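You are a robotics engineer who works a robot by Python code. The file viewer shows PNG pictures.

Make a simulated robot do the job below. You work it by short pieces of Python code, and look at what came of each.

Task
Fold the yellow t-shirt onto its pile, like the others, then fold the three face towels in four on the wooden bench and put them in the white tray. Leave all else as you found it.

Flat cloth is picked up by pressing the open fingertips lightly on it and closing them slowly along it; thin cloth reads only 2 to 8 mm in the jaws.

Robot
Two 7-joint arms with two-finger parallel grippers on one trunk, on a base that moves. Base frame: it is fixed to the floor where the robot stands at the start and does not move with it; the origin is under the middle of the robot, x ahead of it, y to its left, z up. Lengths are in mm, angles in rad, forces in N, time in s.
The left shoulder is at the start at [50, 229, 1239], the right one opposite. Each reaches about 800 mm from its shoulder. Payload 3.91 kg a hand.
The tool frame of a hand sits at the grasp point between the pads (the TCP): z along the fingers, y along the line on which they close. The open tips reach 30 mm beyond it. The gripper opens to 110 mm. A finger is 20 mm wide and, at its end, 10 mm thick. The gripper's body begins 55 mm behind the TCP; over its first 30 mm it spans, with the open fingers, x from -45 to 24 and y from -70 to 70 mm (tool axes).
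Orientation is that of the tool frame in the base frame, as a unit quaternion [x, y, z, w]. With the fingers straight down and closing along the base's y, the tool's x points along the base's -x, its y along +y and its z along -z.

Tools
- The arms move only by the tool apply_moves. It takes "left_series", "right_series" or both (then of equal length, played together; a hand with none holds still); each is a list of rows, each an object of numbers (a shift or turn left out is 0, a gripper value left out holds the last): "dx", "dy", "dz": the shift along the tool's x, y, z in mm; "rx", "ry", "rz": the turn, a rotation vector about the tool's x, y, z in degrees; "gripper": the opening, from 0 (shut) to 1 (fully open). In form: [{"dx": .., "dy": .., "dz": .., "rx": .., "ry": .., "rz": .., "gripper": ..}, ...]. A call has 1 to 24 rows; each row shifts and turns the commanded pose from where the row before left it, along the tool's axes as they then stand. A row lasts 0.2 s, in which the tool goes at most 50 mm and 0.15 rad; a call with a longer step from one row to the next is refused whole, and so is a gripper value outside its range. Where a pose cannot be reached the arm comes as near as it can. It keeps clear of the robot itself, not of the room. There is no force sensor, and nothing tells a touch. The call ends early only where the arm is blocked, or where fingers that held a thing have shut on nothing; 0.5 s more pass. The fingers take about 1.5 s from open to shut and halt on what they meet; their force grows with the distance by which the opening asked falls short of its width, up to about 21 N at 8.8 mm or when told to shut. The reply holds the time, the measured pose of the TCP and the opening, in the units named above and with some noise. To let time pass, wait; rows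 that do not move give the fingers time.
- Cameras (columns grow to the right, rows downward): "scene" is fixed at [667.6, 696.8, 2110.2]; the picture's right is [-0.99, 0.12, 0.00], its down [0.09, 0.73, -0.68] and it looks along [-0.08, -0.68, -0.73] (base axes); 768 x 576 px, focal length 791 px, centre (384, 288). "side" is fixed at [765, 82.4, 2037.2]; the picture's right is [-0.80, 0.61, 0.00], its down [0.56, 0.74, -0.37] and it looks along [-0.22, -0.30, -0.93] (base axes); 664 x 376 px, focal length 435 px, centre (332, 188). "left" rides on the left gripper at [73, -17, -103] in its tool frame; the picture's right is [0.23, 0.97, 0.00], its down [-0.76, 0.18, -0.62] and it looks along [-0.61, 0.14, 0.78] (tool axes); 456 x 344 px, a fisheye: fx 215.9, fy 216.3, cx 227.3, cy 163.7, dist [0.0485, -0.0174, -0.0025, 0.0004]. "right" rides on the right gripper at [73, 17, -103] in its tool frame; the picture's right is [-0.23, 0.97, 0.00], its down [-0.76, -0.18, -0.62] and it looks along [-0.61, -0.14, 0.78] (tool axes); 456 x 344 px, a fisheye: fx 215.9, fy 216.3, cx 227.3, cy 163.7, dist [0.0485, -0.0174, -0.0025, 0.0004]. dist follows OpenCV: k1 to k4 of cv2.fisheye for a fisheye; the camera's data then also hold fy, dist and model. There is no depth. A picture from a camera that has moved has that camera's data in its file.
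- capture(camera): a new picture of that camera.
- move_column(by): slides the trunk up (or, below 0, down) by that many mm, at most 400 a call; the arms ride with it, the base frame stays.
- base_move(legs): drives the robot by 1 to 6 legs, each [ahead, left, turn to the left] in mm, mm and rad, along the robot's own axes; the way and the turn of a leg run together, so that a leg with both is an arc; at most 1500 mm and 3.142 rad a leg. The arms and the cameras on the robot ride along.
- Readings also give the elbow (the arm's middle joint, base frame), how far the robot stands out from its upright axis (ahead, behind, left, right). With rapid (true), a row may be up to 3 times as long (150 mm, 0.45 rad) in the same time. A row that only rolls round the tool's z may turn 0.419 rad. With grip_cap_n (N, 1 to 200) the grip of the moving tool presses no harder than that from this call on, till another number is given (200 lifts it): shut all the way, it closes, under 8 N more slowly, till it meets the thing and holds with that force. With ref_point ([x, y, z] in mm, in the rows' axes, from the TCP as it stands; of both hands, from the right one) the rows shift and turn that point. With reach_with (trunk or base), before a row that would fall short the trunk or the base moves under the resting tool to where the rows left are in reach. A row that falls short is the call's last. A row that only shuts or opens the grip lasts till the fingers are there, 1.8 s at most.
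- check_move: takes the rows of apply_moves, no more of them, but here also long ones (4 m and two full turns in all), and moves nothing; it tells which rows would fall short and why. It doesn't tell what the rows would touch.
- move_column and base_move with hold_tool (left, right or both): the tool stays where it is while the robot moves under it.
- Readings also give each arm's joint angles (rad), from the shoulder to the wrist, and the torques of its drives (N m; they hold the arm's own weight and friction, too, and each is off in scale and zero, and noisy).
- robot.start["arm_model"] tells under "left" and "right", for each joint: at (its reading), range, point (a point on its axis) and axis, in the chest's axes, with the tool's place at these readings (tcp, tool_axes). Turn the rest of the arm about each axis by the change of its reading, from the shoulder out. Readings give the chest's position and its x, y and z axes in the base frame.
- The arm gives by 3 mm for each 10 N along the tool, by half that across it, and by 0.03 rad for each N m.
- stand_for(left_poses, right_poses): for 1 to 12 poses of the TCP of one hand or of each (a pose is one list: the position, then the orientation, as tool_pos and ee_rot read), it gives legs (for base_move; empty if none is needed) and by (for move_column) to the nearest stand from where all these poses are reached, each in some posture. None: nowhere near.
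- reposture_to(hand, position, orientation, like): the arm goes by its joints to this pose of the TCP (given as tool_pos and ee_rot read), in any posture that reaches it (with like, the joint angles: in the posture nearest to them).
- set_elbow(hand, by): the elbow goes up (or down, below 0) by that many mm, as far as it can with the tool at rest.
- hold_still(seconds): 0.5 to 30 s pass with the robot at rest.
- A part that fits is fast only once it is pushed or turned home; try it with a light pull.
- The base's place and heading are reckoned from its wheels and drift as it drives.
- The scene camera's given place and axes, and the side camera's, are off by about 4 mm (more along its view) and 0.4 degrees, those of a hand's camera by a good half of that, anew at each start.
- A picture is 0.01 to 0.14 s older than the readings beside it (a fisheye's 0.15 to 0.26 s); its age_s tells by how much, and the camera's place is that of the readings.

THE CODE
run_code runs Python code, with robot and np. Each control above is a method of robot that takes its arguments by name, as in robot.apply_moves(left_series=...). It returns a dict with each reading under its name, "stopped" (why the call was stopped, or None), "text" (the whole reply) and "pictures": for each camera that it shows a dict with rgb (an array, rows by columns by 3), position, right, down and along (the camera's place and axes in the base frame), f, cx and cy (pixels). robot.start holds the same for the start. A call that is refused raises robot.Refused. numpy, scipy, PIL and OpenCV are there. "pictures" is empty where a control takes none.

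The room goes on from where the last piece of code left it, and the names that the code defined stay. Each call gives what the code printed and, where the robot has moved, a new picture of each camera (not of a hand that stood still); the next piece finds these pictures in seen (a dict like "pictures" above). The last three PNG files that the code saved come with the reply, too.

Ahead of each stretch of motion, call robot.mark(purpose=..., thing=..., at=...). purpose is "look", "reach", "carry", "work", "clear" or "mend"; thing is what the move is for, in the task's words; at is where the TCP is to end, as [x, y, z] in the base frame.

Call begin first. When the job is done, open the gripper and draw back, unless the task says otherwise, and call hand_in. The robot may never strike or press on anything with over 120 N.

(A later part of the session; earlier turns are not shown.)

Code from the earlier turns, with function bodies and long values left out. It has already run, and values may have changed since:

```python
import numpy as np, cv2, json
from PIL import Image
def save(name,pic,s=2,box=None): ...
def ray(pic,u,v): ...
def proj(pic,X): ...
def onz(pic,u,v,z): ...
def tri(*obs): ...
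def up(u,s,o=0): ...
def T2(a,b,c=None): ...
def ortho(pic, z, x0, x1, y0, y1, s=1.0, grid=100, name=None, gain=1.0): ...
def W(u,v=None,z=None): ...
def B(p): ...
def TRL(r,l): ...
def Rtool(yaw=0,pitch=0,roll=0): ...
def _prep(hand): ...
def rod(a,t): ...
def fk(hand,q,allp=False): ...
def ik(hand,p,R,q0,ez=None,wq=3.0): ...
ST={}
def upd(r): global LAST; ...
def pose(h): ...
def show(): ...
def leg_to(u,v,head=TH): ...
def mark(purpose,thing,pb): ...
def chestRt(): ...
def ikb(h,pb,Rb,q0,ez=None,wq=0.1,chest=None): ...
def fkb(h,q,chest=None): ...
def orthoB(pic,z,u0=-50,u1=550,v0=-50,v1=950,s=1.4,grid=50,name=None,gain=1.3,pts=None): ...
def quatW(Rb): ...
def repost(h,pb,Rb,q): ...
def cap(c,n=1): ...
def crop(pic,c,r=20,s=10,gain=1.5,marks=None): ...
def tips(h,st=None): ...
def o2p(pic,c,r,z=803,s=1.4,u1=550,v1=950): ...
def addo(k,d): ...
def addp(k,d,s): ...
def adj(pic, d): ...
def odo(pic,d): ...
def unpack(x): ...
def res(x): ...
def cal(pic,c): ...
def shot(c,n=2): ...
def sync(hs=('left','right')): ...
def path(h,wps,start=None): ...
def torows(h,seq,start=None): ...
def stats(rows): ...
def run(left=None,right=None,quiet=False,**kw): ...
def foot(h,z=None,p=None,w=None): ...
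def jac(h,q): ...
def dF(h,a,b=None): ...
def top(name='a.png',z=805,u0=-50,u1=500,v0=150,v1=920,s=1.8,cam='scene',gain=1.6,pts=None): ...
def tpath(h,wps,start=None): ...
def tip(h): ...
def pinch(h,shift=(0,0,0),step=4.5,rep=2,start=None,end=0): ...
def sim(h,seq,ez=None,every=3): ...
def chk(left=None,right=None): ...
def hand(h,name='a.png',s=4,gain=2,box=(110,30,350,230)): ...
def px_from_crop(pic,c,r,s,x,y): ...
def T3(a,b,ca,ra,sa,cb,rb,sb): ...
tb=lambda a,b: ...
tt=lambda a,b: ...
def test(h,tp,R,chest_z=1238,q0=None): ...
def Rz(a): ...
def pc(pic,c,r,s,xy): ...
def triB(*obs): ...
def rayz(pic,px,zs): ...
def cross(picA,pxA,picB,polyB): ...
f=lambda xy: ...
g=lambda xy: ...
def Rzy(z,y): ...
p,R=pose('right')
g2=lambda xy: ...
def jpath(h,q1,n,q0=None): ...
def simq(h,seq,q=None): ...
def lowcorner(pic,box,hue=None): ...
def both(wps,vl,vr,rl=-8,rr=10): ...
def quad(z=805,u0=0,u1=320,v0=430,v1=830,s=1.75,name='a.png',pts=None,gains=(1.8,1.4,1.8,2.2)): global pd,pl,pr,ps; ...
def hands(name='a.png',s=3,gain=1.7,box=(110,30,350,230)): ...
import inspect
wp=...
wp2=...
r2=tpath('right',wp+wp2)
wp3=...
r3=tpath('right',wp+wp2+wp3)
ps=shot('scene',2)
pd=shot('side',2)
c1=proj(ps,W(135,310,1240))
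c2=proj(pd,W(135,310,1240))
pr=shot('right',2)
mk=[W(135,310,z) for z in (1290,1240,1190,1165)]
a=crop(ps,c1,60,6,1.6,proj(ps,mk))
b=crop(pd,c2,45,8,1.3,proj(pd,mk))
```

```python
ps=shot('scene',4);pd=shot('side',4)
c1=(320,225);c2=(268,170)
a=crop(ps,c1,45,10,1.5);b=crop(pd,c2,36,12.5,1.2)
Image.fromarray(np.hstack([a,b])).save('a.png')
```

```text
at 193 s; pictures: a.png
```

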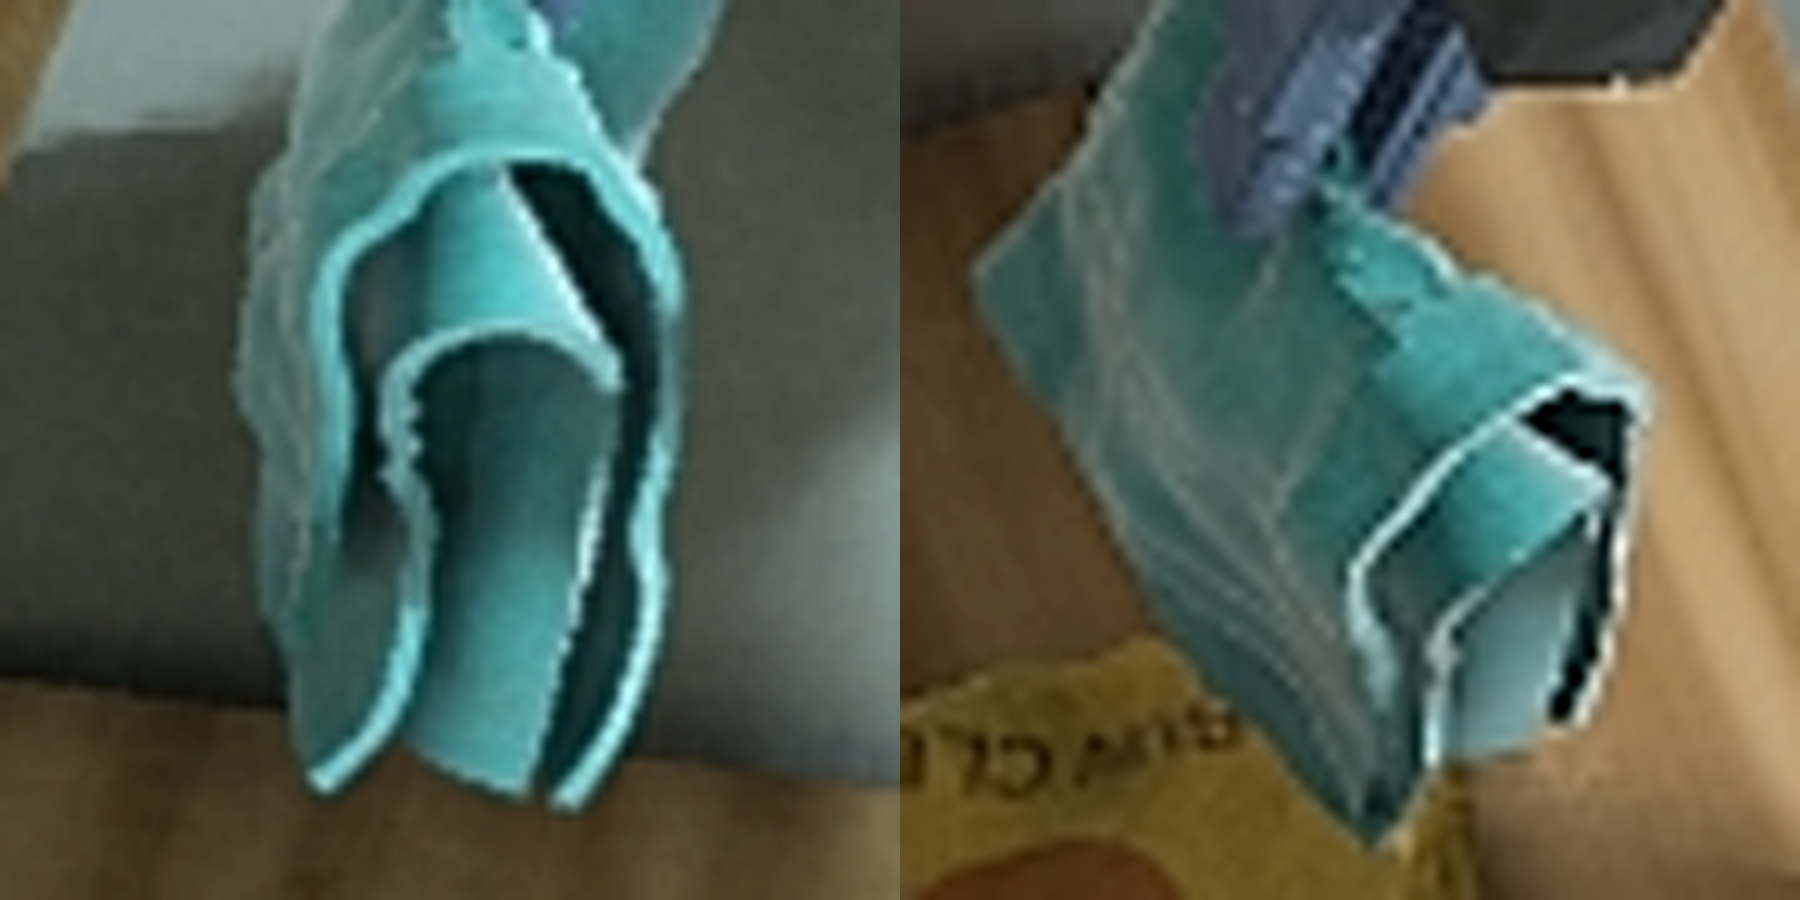

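```python
def T(s,d): return triB(pc(ps,c1,45,10,s),pc(pd,c2,36,12.5,(d[0]-900,d[1])))
print('inner front',T((322,790),(1378,842)))
print('inner back',T((525,792),(1550,735)))
print('outer back',T((565,805),(1578,725)))
print('outer top',T((520,148),(1570,385)))
print('inner top',T((500,330),(1545,550)))
print('inner top2',T((615,370),(1603,490)))
print('outer l',T((325,275),(1358,570)))
print('far bottom',T((240,380),(975,275)))
```

```text
inner front (array([ 152.6,  365.3, 1155.3]), [0.7, 0.7])
inner back (array([ 119.3,  355.9, 1151.4]), [1.4, 1.4])
outer back (array([ 113.6,  353.7, 1146.8]), [0.9, 0.9])
outer top (array([ 106.1,  370.2, 1310.1]), [4.1, 4.1])
inner top (array([ 113.2,  376.1, 1275. ]), [0.5, 0.5])
inner top2 (array([ 100.1,  359.9, 1253.5]), [0.3, 0.3])
outer l (array([ 141.4,  371.1, 1278.2]), [1.3, 1.3])
far bottom (array([ 196.1,  222. , 1116.8]), [9.6, 9.6])
at 193 s; pictures: none, as the robot has not moved
```

```python
wp2=[(6,(190,185,1462),Rtool(90,50,0),None),(4,(320,148,1465),Rtool(90,58,0),None),(4,(412,146,1398),Rtool(90,56,0),None)]
r2=tpath('right',wp2);chk(right=r2)
run(right=r2)
ps=shot('scene',3);pd=shot('side',3)
c1=proj(ps,W(400,146,1320));c2=proj(pd,W(400,146,1320))
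mk=[W(412,146,z) for z in (1398,1330,1260,1230)]
a=crop(ps,c1,90,5,1.5,proj(ps,mk));b=crop(pd,c2,75,6,1.2,proj(pd,mk))
Image.fromarray(np.hstack([a,b])).save('a.png')
```

```text
right 14 (np.float64(50.8), np.float64(0.064))
every row is in reach
Traceback (most recent call last):
  File "code89", line 3, in <module>
    run(right=r2)
    ~~~^^^^^^^^^^
  File "code16", line 44, in run
    a,b=stats(torows(h,s));assert a<=50 and (b<=0.15 or kw.get('roll')),(h,a,b)
                                  ^^^^^^^^^^^^^^^^^^^^^^^^^^^^^^^^^^^^^
AssertionError: ('right', np.float64(50.8), np.float64(0.064))
at 193 s; pictures: scene, side
```

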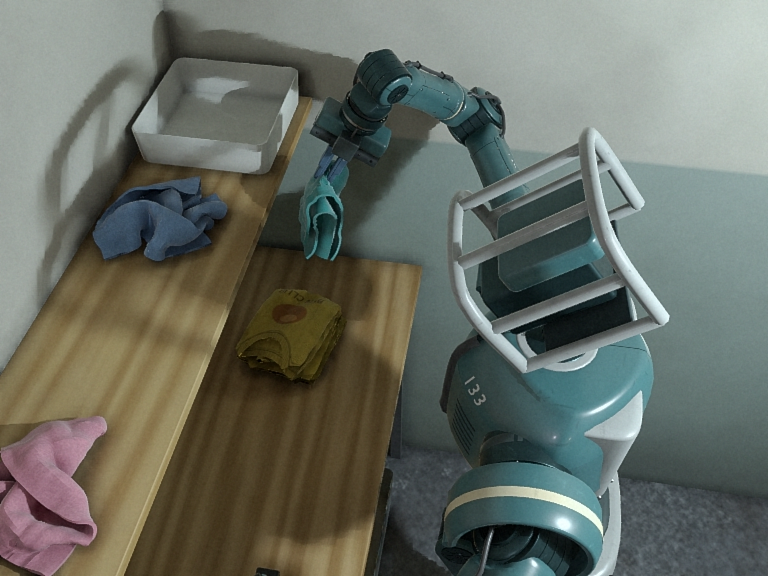

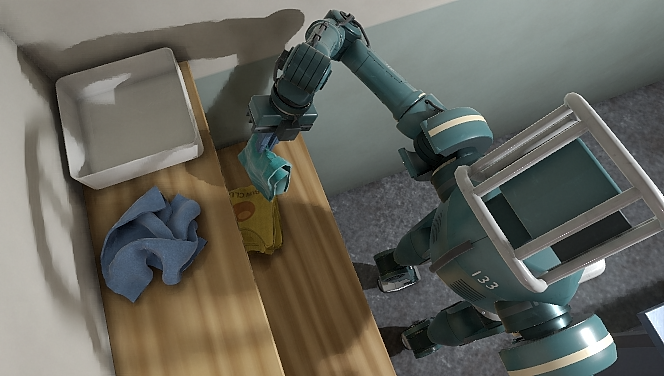

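```python
wp2=[(8,(175,190,1460),Rtool(90,50,0),None),(5,(320,148,1465),Rtool(90,58,0),None),(5,(412,146,1398),Rtool(90,56,0),None)]
r2=tpath('right',wp2)
run(right=r2)
ps=shot('scene',3);pd=shot('side',3)
c1=proj(ps,W(400,146,1320));c2=proj(pd,W(400,146,1320))
mk=[W(412,146,z) for z in (1398,1330,1260,1230)]
a=crop(ps,c1,90,5,1.5,proj(ps,mk));b=crop(pd,c2,75,6,1.2,proj(pd,mk))
Image.fromarray(np.hstack([a,b])).save('a.png')
```

```text
right at [ 386.8  146.9 1411.9] err [-0.4  0.9 -2.9] rot [ 0.004 -0.003 -0.001] open 7.7 elb [  -8.  184. 1336.] q [ 1.97  0.79 -1.18  0.77  1.31 -1.26 -1.63] tq [13.99, -3.82, 3.31, 2.06, 0.21, 0.84, 0.0]
t 197.0 chest [-268.  619. 1238.]
at 198 s; pictures: scene, right, side, a.png
```

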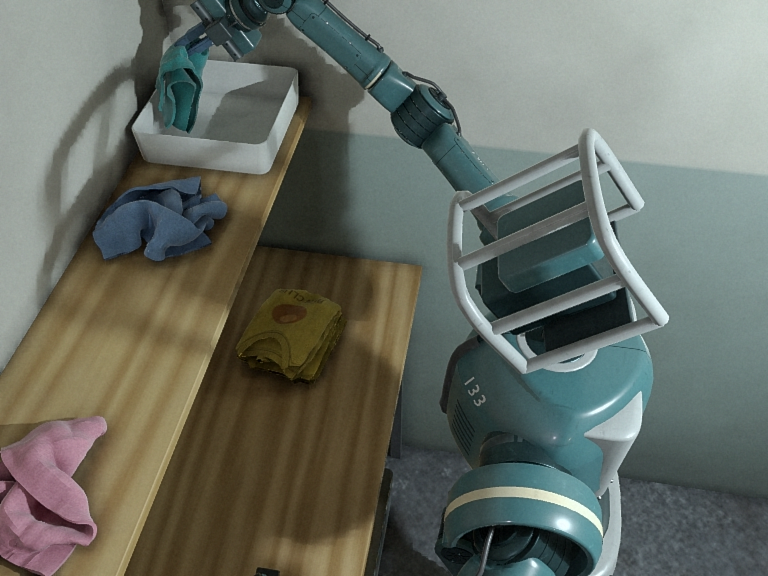

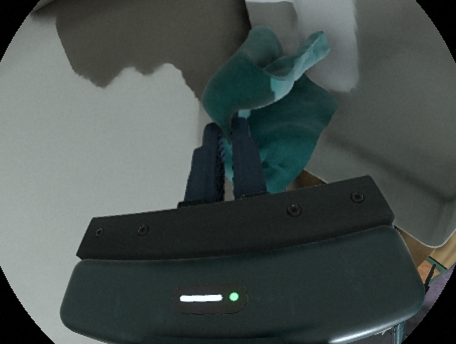

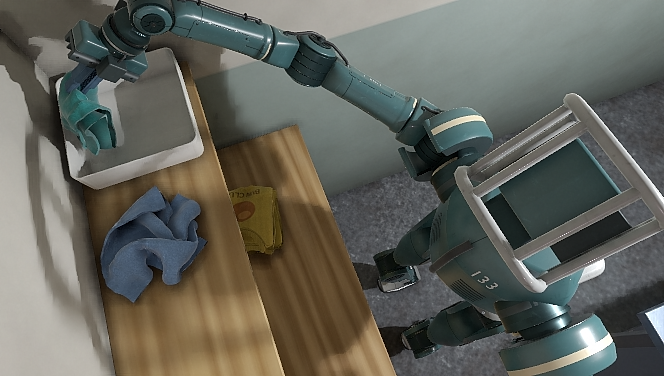

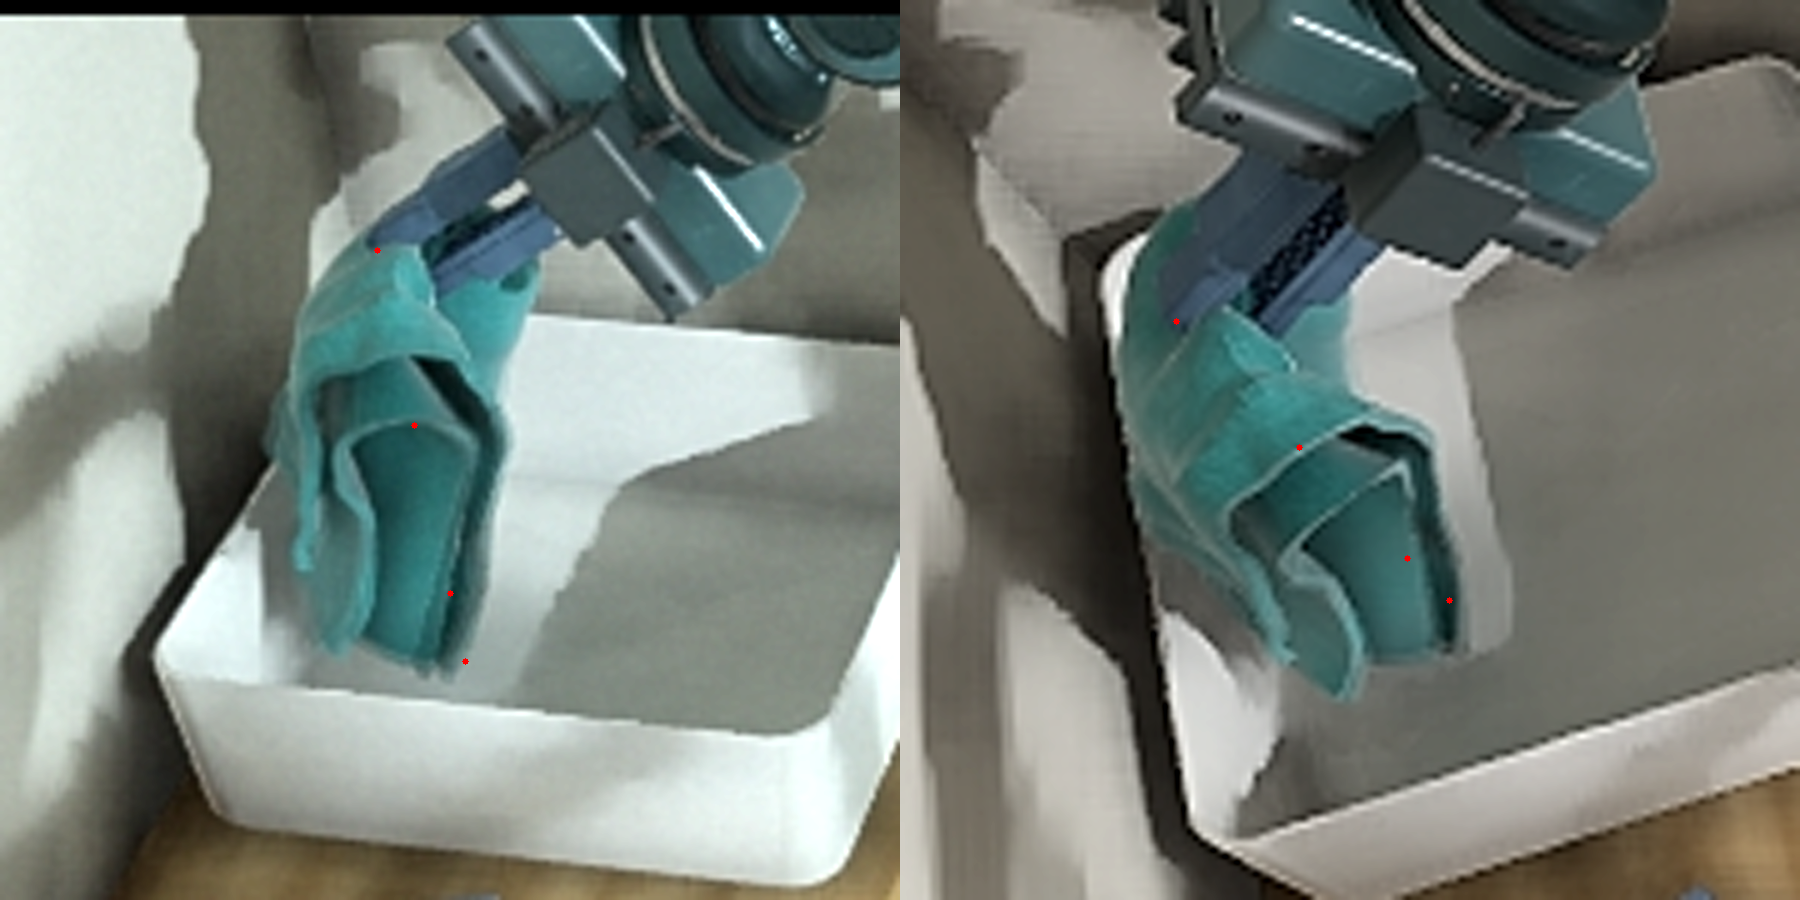

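```python
def T(s,d): return triB(pc(ps,c1,90,5,s),pc(pd,c2,75,6,(d[0]-900,d[1])))
print('inner front',T((335,657),(1345,697)))
print('inner back',T((425,668),(1437,657)))
print('outer back',T((450,675),(1458,650)))
print('outer front',T((302,572),(1285,662)))
print('tip',T((415,275),(1228,320)),tip('right'))
print('rim corner',T((157,660),(1200,838)))
```

```text
inner front (array([ 439.2,  191.4, 1261.5]), [0.4, 0.4])
inner back (array([ 411.3,  181.6, 1253. ]), [0.6, 0.6])
outer back (array([ 405.3,  177.4, 1247.4]), [1.5, 1.5])
outer front (array([ 438.1,  201.6, 1304.6]), [0.2, 0.2])
tip (array([ 402.6,  140.8, 1386.4]), [0.0, 0.0]) [ 411.7  146.9 1395.2]
rim corner (array([ 475.3,  246.8, 1295.9]), [0.5, 0.5])
at 198 s; pictures: none, as the robot has not moved
```

```python
wp3=[(2,(424,148,1380),Rtool(90,54,0),None),(3,(396,148,1356),Rtool(90,46,0),None),(4,(345,148,1308),Rtool(90,28,0),None),(4,(313,148,1264),Rtool(90,13,0),None),(2,(309,148,1249),Rtool(90,10,0),None)]
r3=tpath('right',wp3);chk(right=r3)
run(right=r3)
ps=shot('scene',3);pd=shot('side',3)
c1=proj(ps,W(355,146,1280));c2=proj(pd,W(355,146,1280))
a=crop(ps,c1,90,5,1.5);b=crop(pd,c2,75,6,1.2)
Image.fromarray(np.hstack([a,b])).save('a.png')
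```

```text
right 15 (np.float64(16.3), np.float64(0.079))
every row is in reach
right at [ 302.2  149.5 1279.1] err [-1.6  1.5  0.6] rot [ 0.    -0.    -0.003] open 7.2 elb [   7.  194. 1327.] q [ 1.92  0.75 -1.34  0.67  1.37 -1.89 -1.66] tq [11.18, -2.33, 2.08, 1.64, 0.09, -0.07, 0.09]
t 203.0 chest [-268.  620. 1239.]
at 203 s; pictures: scene, right, side, a.png
```

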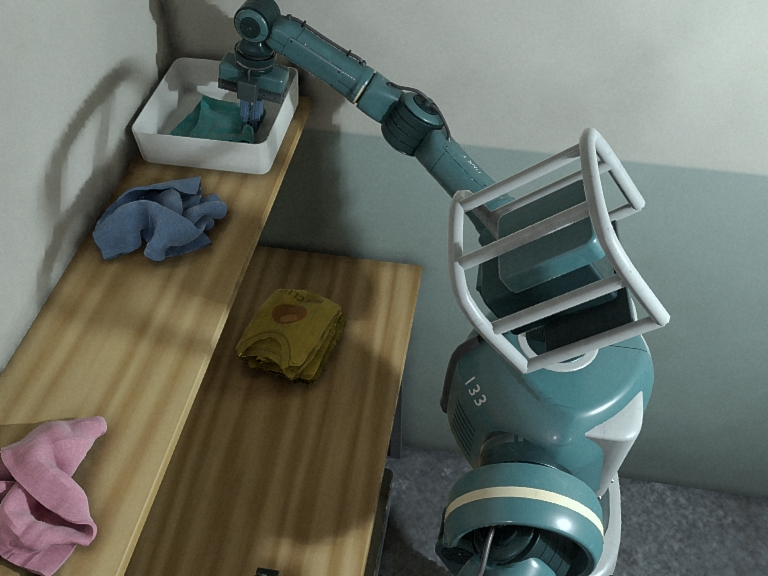

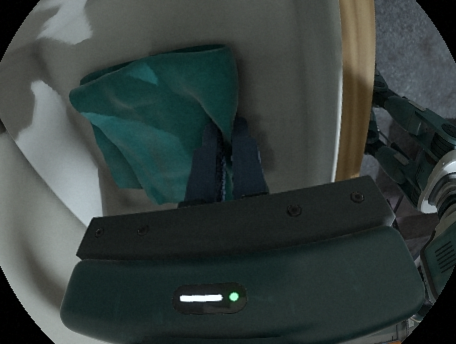

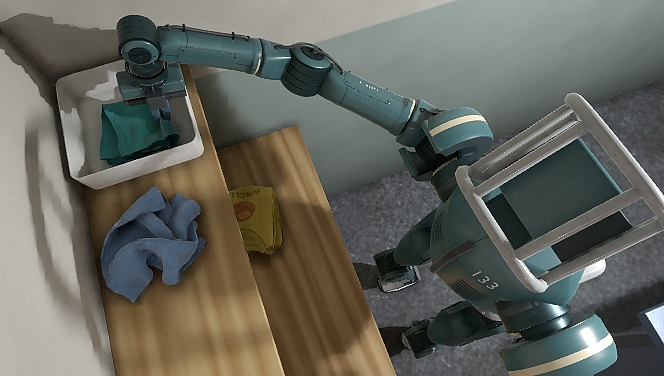

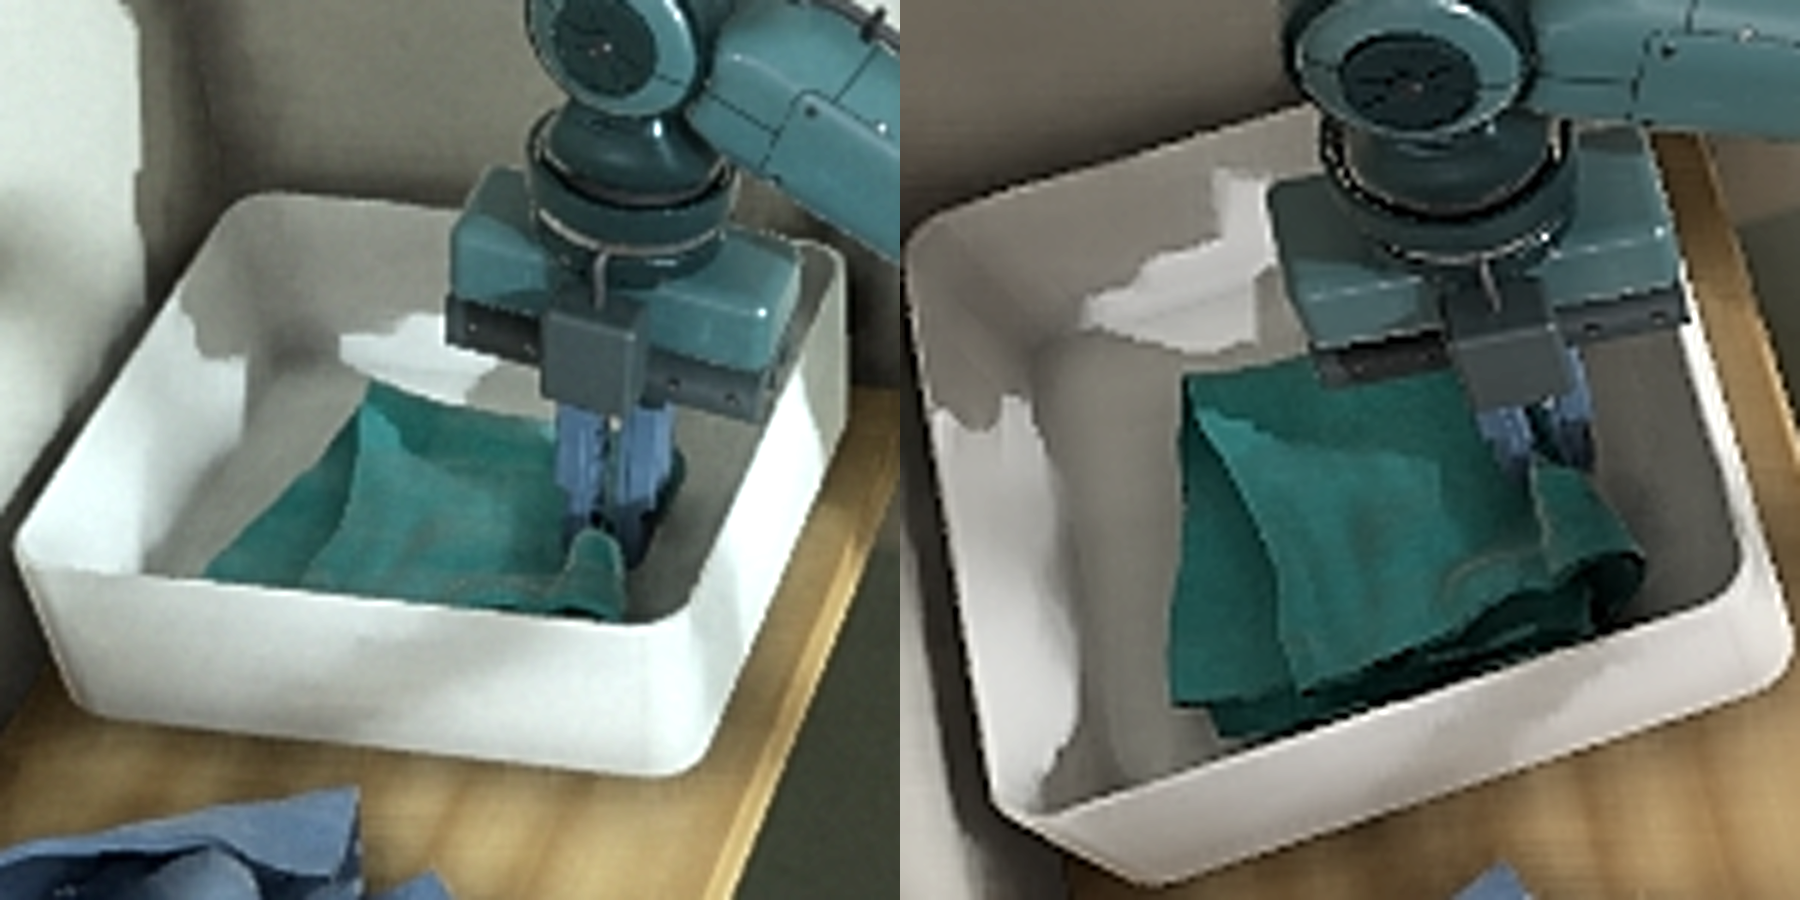

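```python
mark('clear','teal face towel',(318,165,1400))
wp=[(2,(313,148,1246),Rtool(90,10,0),None),(4,(318,148,1246),Rtool(90,10,0),38),(3,(320,150,1290),Rtool(90,14,0),38),(3,(315,175,1365),Rtool(90,30,0),38)]
r=tpath('right',wp);run(right=r)
ps=shot('scene',3);pd=shot('side',3);pr=shot('right',3)
c1=proj(ps,W(355,146,1260));c2=proj(pd,W(355,146,1260))
a=crop(ps,c1,90,5,1.5);b=crop(pd,c2,75,6,1.2)
Image.fromarray(np.hstack([a,b])).save('a.png')
Image.fromarray(np.hstack([orthoB(p,1245,220,490,10,280,2.2,gain=g) for p,g in((ps,1.5),(pd,1.3),(pr,2))])).save('b.png')
```

```text
right at [ 299.9  176.5 1389.3] err [-0.1  1.5 -1.7] rot [ 0.004  0.    -0.006] open 38.4 elb [ -21.  181. 1356.] q [ 2.09  0.81 -1.29  0.88  1.39 -1.78 -1.51] tq [11.86, -4.62, 3.24, 1.02, 0.02, 0.43, -0.01]
t 205.9 chest [-268.  620. 1237.]
at 206 s; pictures: scene, right, side, a.png, b.png
```

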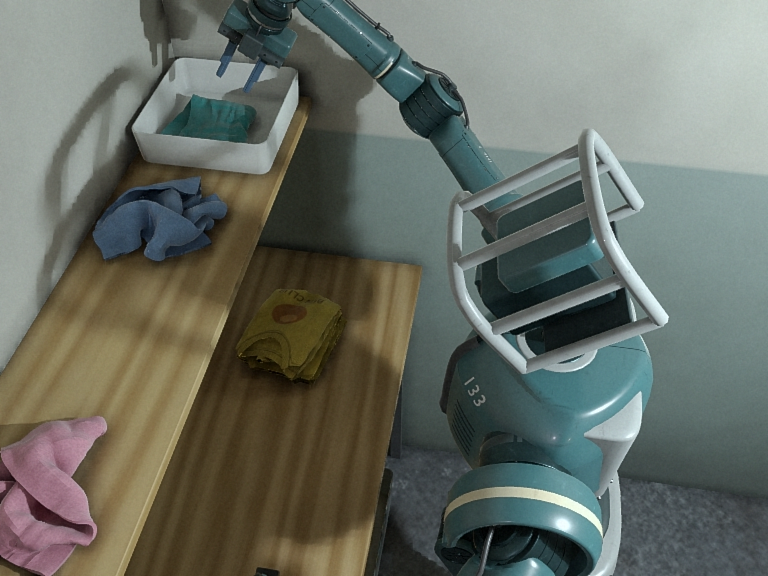

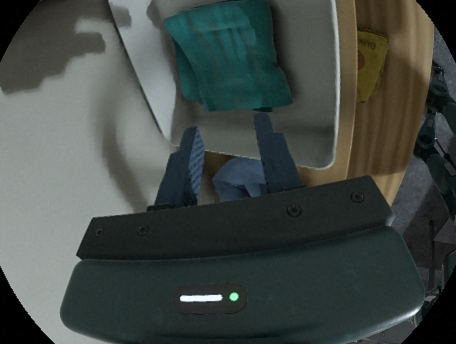

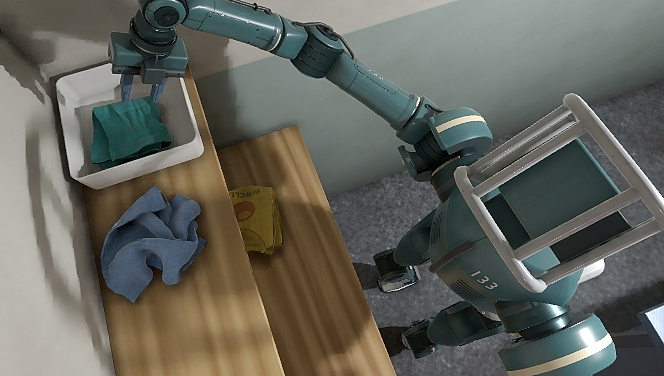

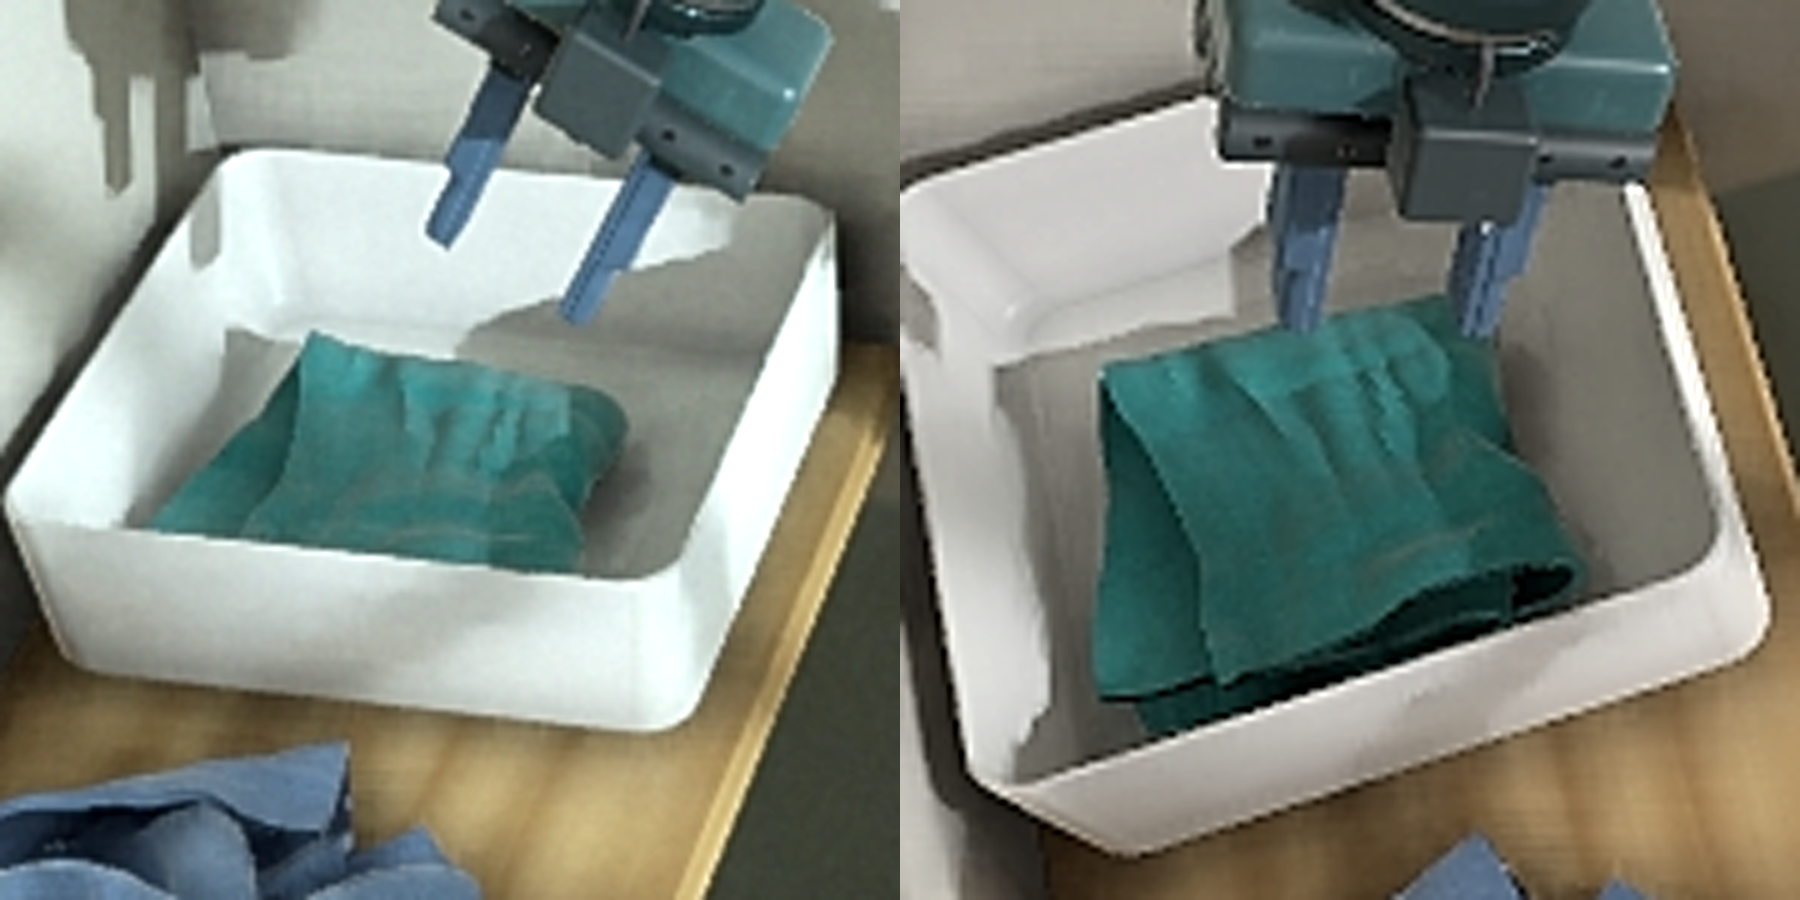

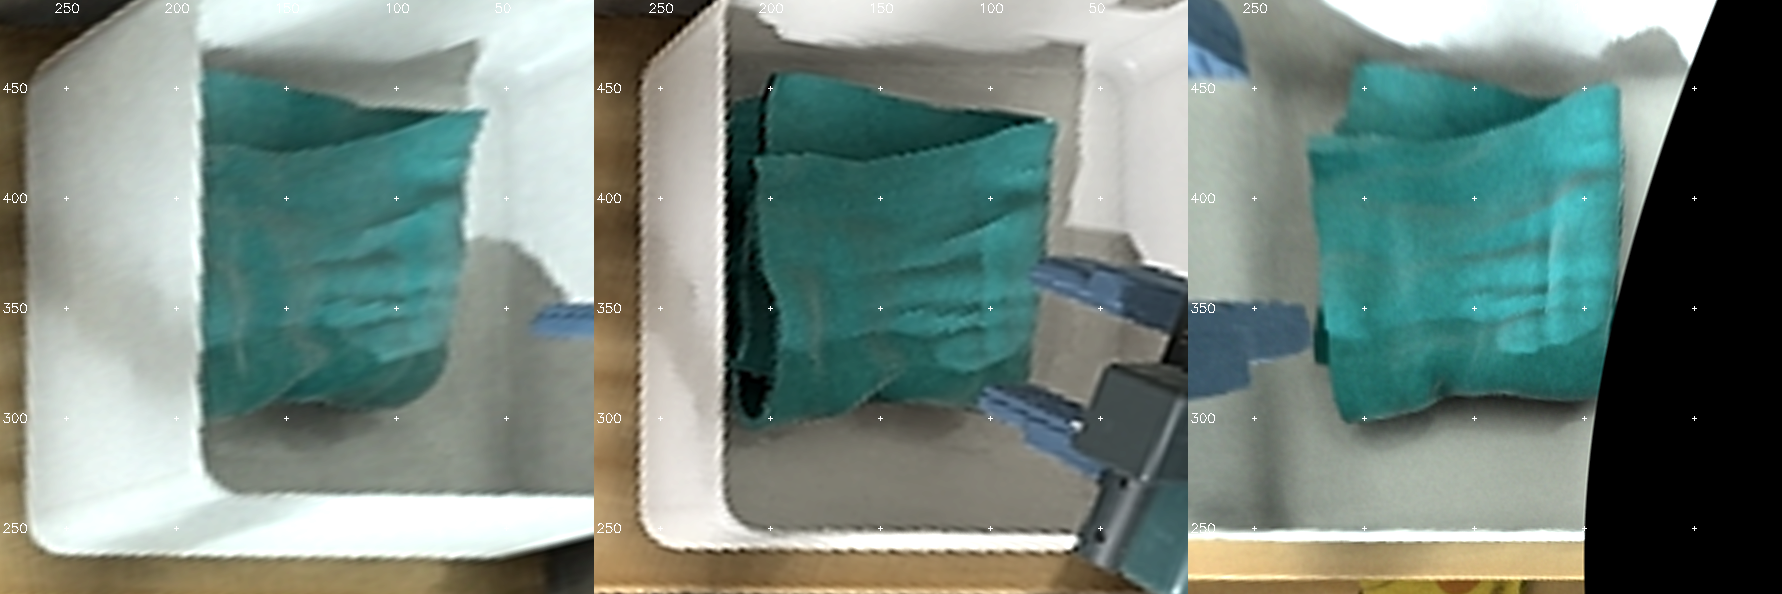

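```python
ps=shot('scene',6);pd=shot('side',6);pr=shot('right',6)
cd=proj(pd,W(375,160,1245));cr=(228,58)
a=crop(pd,cd,45,10,1.9);b=crop(pr,cr,75,6,2.8)
Image.fromarray(np.hstack([a,b])).save('a.png')
```

```text
at 206 s; pictures: a.png
```

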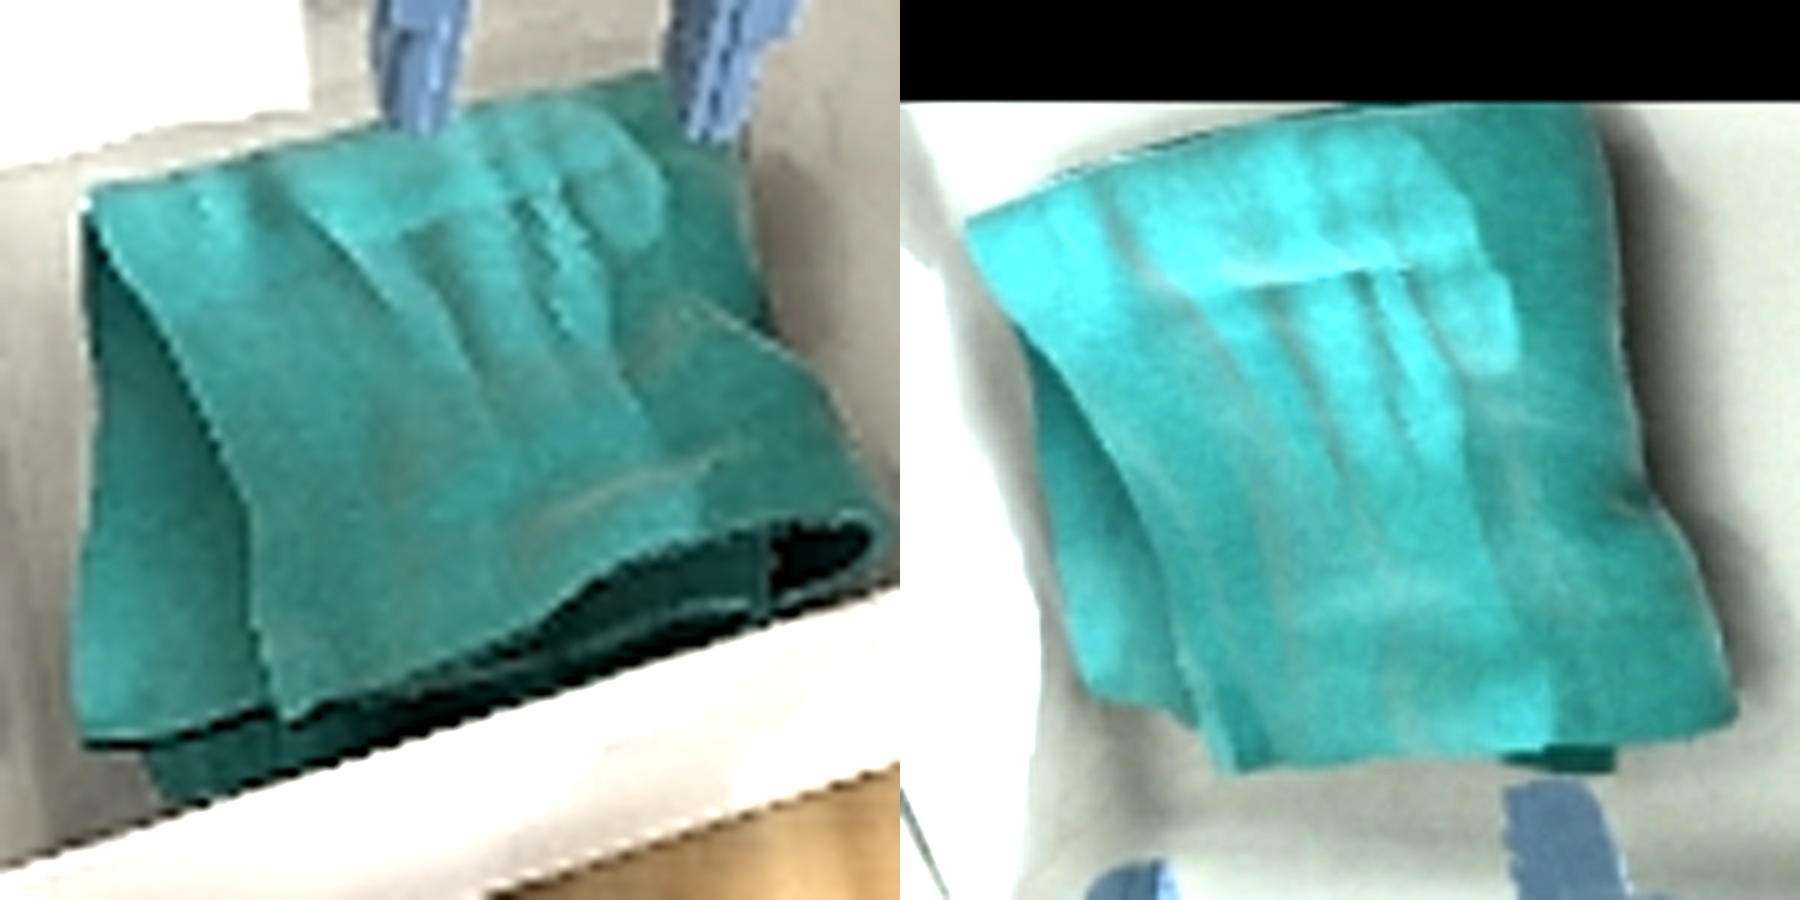

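```python
def T(s,d): return triB(pc(pd,cd,45,10,s),pc(pr,cr,75,6,(d[0]-900,d[1])))
print('top corner',T((287,720),(1233,772)))
print('2nd corner',T((80,740),(1095,695)))
print('fold corner',T((88,197),(967,220)))
print('loop',T((882,530),(1737,712)))
print('inner loop',T((765,590),(1615,768)))
print('arch',T((690,537),(1550,747)))
print('sh',T((485,200),(1370,270)))
```

```text
top corner (array([ 411.6,  217.4, 1259.7]), [1.1, 1.1])
2nd corner (array([ 454.3,  201.1, 1250.5]), [0.6, 0.6])
fold corner (array([ 428.4,   86.6, 1265. ]), [1.4, 1.4])
loop (array([ 297.8,  207.4, 1245. ]), [0.3, 0.3])
inner loop (array([ 321.3,  217.1, 1252.6]), [0.4, 0.4])
arch (array([ 329.6,  207.4, 1263.7]), [0.0, 0.0])
sh (array([ 350.6,  115.2, 1260.2]), [2.6, 2.6])
at 206 s; pictures: none, as the robot has not moved
```

```python
print([np.round(j['range'],2).tolist() for j in robot.start['arm_model']['right']['joints']] if 'joints' in robot.start['arm_model']['right'] else robot.start['arm_model']['right'])
q0=np.array(ST['right_joint angles'])
for yaw,pi,ro in((160,30,0),(170,30,0),(150,30,-8),(0,24,0),(20,26,0)):
    for tp in((392,203,1254),(420,198,1256)):
        R=Rtool(yaw,pi,ro);q=q0.copy();q[6]=q0[6]-np.radians(yaw-90)
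        q,e,er=ikb('right',np.array(tp,float)-30*R[:,2],R,q,wq=0.3);print(yaw,pi,ro,tp,q.round(2),round(e,1),round(er,3),R[:,1].round(2))
```

```text
{'at': [-0.27943, 2.55359, 0.75782, 1.28072, -0.68225, 1.97432, -2.70125], 'range': [[-1.15192, 2.96706], [-0.40143, 2.56563], [-2.56563, 2.56563], [0.03491, 2.51327], [-2.86234, 2.86234], [-2.00713, 2.00713], [-3.00197, 3.00197]], 'point': [[50.0, -164.6, 0.0], [50.0, -229.0, 0.0], [71.3, -280.6, 74.4], [137.2, -389.5, 251.2], [217.2, -366.1, 302.9], [387.6, -286.6, 382.0], [387.5, -287.0, 327.0]], 'axis': [[0.0, -1.0, 0.0], [-0.9612, 0.0, 0.2758], [0.2295, -0.5547, 0.7997], [-0.5496, 0.6043, 0.5769], [0.8354, 0.3893, 0.388], [-0.4203, 0.9074, -0.0055], [-0.0023, -0.0072, -1.0]], 'slides': [False, False, False, False, False, False, False], 'tcp': [387.2, -288.0, 192.0], 'tool_axes': [[-1.0, 0.0065, 0.0023], [0.0065, 1.0, -0.0072], [-0.0023, -0.0072, -1.0]]}
160 30 0 (392, 203, 1254) [ 1.86  0.74 -1.32  0.85  1.38 -1.52 -2.7 ] 0.0 0.0 [-0.3  -0.94 -0.17]
160 30 0 (420, 198, 1256) [ 1.88  0.58 -1.32  0.53  1.37 -1.48 -2.86] 0.0 0.0 [-0.3  -0.94 -0.17]
170 30 0 (392, 203, 1254) [ 1.86  0.74 -1.32  0.85  1.38 -1.52 -2.88] 0.0 0.0 [-0.15 -0.98 -0.09]
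170 30 0 (420, 198, 1256) [ 1.95  0.62 -1.57  0.6   1.57 -1.42 -2.98] 3.2 0.009 [-0.15 -0.98 -0.09]
150 30 -8 (392, 203, 1254) [ 1.87  0.74 -1.37  0.93  1.29 -1.53 -2.5 ] 0.0 0.0 [-0.43 -0.89 -0.13]
150 30 -8 (420, 198, 1256) [ 1.88  0.6  -1.38  0.66  1.29 -1.48 -2.63] 0.0 0.0 [-0.43 -0.89 -0.13]
0 24 0 (392, 203, 1254) [ 1.89  0.62 -1.33  0.61  1.38 -1.61 -0.02] 0.0 0.0 [0. 1. 0.]
0 24 0 (420, 198, 1256) [ 1.95  0.38 -1.48  0.13  1.49 -1.53 -0.25] 6.8 0.014 [0. 1. 0.]
20 26 0 (392, 203, 1254) [ 1.88  0.66 -1.33  0.7   1.38 -1.58 -0.32] 0.0 0.0 [-0.31  0.94 -0.15]
20 26 0 (420, 198, 1256) [ 1.94  0.38 -1.4   0.13  1.42 -1.51 -0.6 ] 1.6 0.003 [-0.31  0.94 -0.15]
at 206 s; pictures: none, as the robot has not moved
```

```python
Rm=Rtool(155,31,-4)
mark('mend','teal face towel',(380,205,1278))
r=tpath('right',[(6,(360,200,1325),Rtool(135,31,-2),34),(4,(386,205,1277),Rm,32)])
chk(right=r);run(right=r)
ps=shot('scene',4);pd=shot('side',4);pr=shot('right',4)
cd=proj(pd,W(385,190,1255));cr=(228,110)
a=crop(pd,cd,45,10,1.9);b=crop(pr,cr,90,5,2.8)
Image.fromarray(np.hstack([a,b])).save('a.png')
```

```text
right 10 (np.float64(15.2), np.float64(0.134))
every row is in reach
right at [ 370.2  207.8 1300. ] err [-0.4  1.  -2.7] rot [0.001 0.004 0.002] open 32.4 elb [   8.  195. 1322.] q [ 1.91  0.75 -1.37  0.91  1.36 -1.54 -2.59] tq [14.69, -2.86, 3.93, 0.69, -0.1, 0.45, 0.02]
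t 208.4 chest [-268.  620. 1238.]
at 208 s; pictures: scene, right, side, a.png
```

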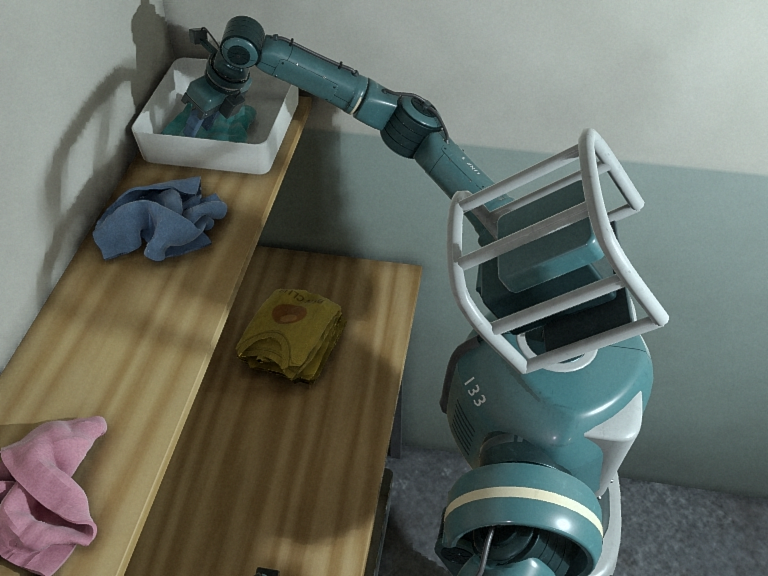

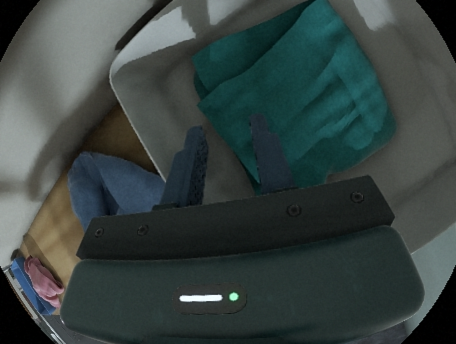

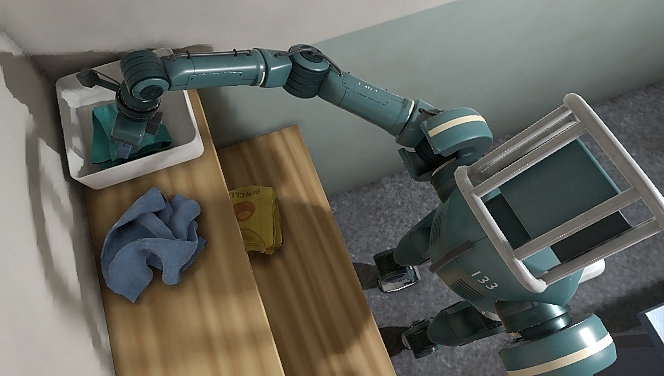

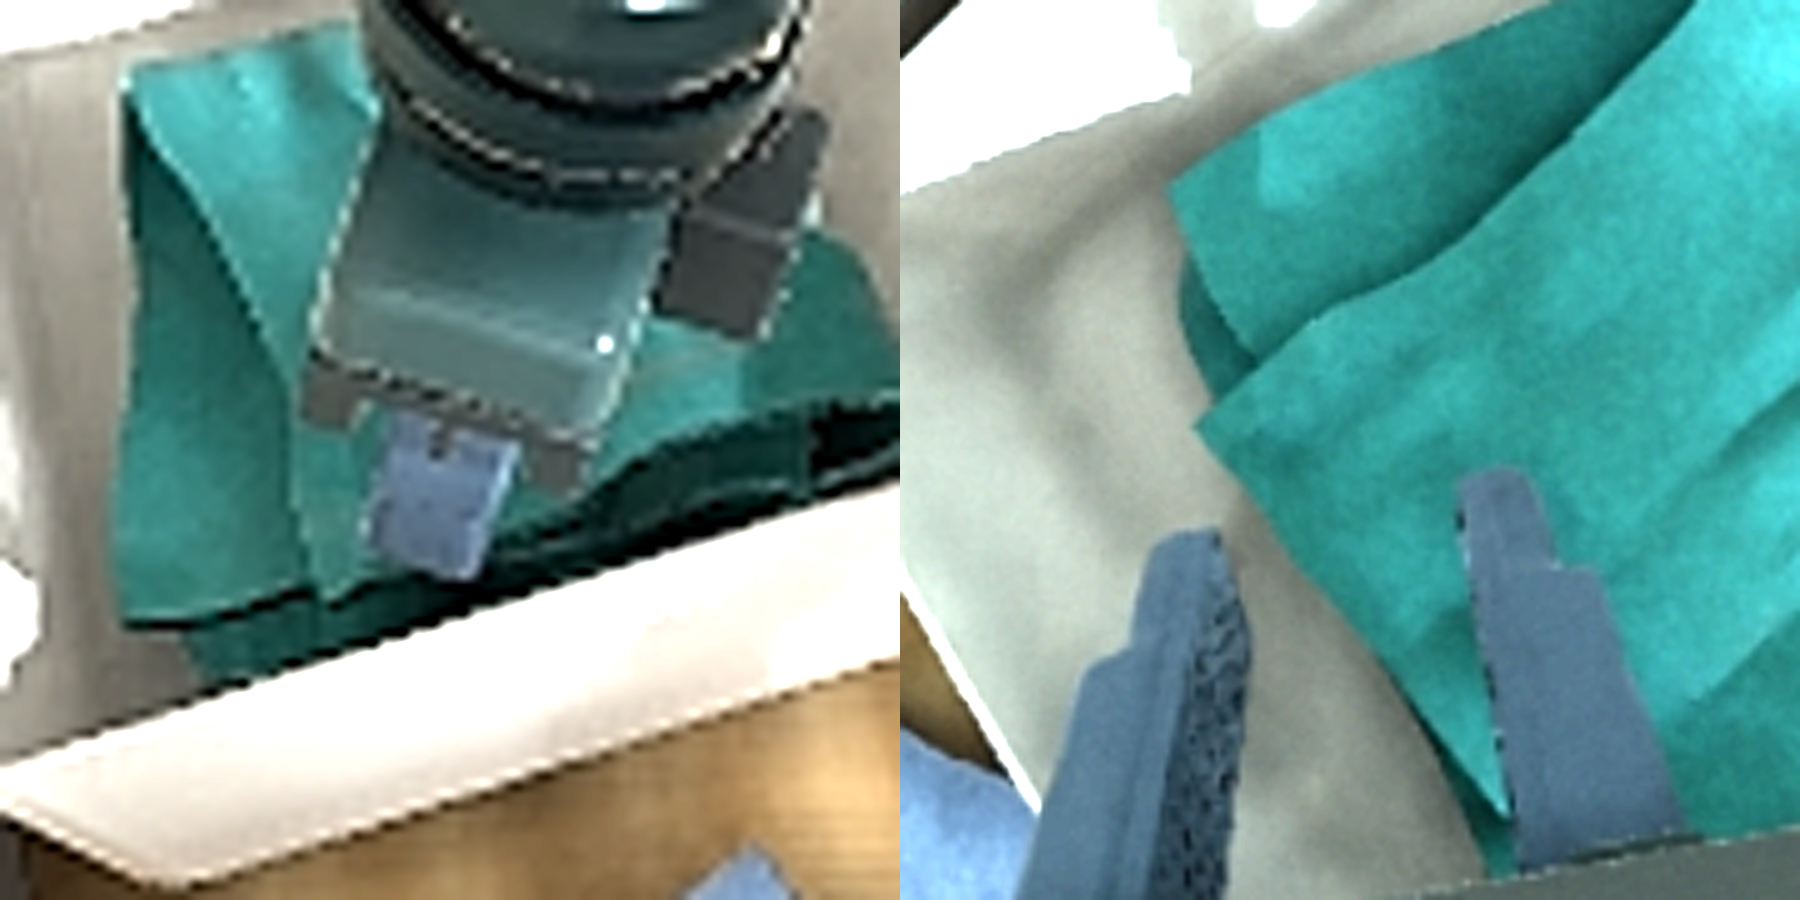

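```python
Rp=Rtool(90,30,0);pp=np.array([299.9,176.5,1389.3]);cp=pp+Rp@np.array([73,17,-103.])
cn=B(pr['position'])
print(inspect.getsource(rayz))
def raydir(pic,px):
    X=B(onz(pic,px,1200));d=X-B(pic['position']);return d/np.linalg.norm(d)
def inter(a,da,b,db):
    t=np.linalg.lstsq(np.c_[da,-db],b-a,rcond=None)[0];return ((a+t[0]*da+b+t[1]*db)/2).round(1),np.linalg.norm(a+t[0]*da-b-t[1]*db).round(1)
for nm,X,xy in(('top',(411.6,217.4,1259.7),(298,428)),('2nd',(454.3,201.1,1250.5),(270,185))):
    px=px_from_crop(pr,cr,90,5,*xy);d=np.array(X)-cp;d/=np.linalg.norm(d)
    print(nm,inter(cp,d,cn,raydir(pr,px)),triB((pr,*px),pc(pd,cd,45,10,(328,605) if nm=='top' else (120,622))))
for z in(1250,1255,1260):
    print(z,[B(onz(pr,px_from_crop(pr,cr,90,5,*xy),z)).round() for xy in((298,428),(350,490),(430,600),(510,700),(605,815))])
print(tip('right'),cn)
p,R=pose('right');print([ (p+30*R[:,2]+s*16.2*R[:,1]).round(1) for s in(1,-1)])
```

```text
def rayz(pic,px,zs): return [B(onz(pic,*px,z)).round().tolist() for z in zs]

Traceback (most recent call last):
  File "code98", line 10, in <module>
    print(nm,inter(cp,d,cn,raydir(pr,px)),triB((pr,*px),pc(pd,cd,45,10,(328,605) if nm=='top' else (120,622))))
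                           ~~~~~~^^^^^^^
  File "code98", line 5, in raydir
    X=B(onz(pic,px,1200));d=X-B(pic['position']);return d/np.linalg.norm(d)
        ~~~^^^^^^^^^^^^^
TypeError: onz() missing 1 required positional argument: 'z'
at 208 s; pictures: none, as the robot has not moved
```

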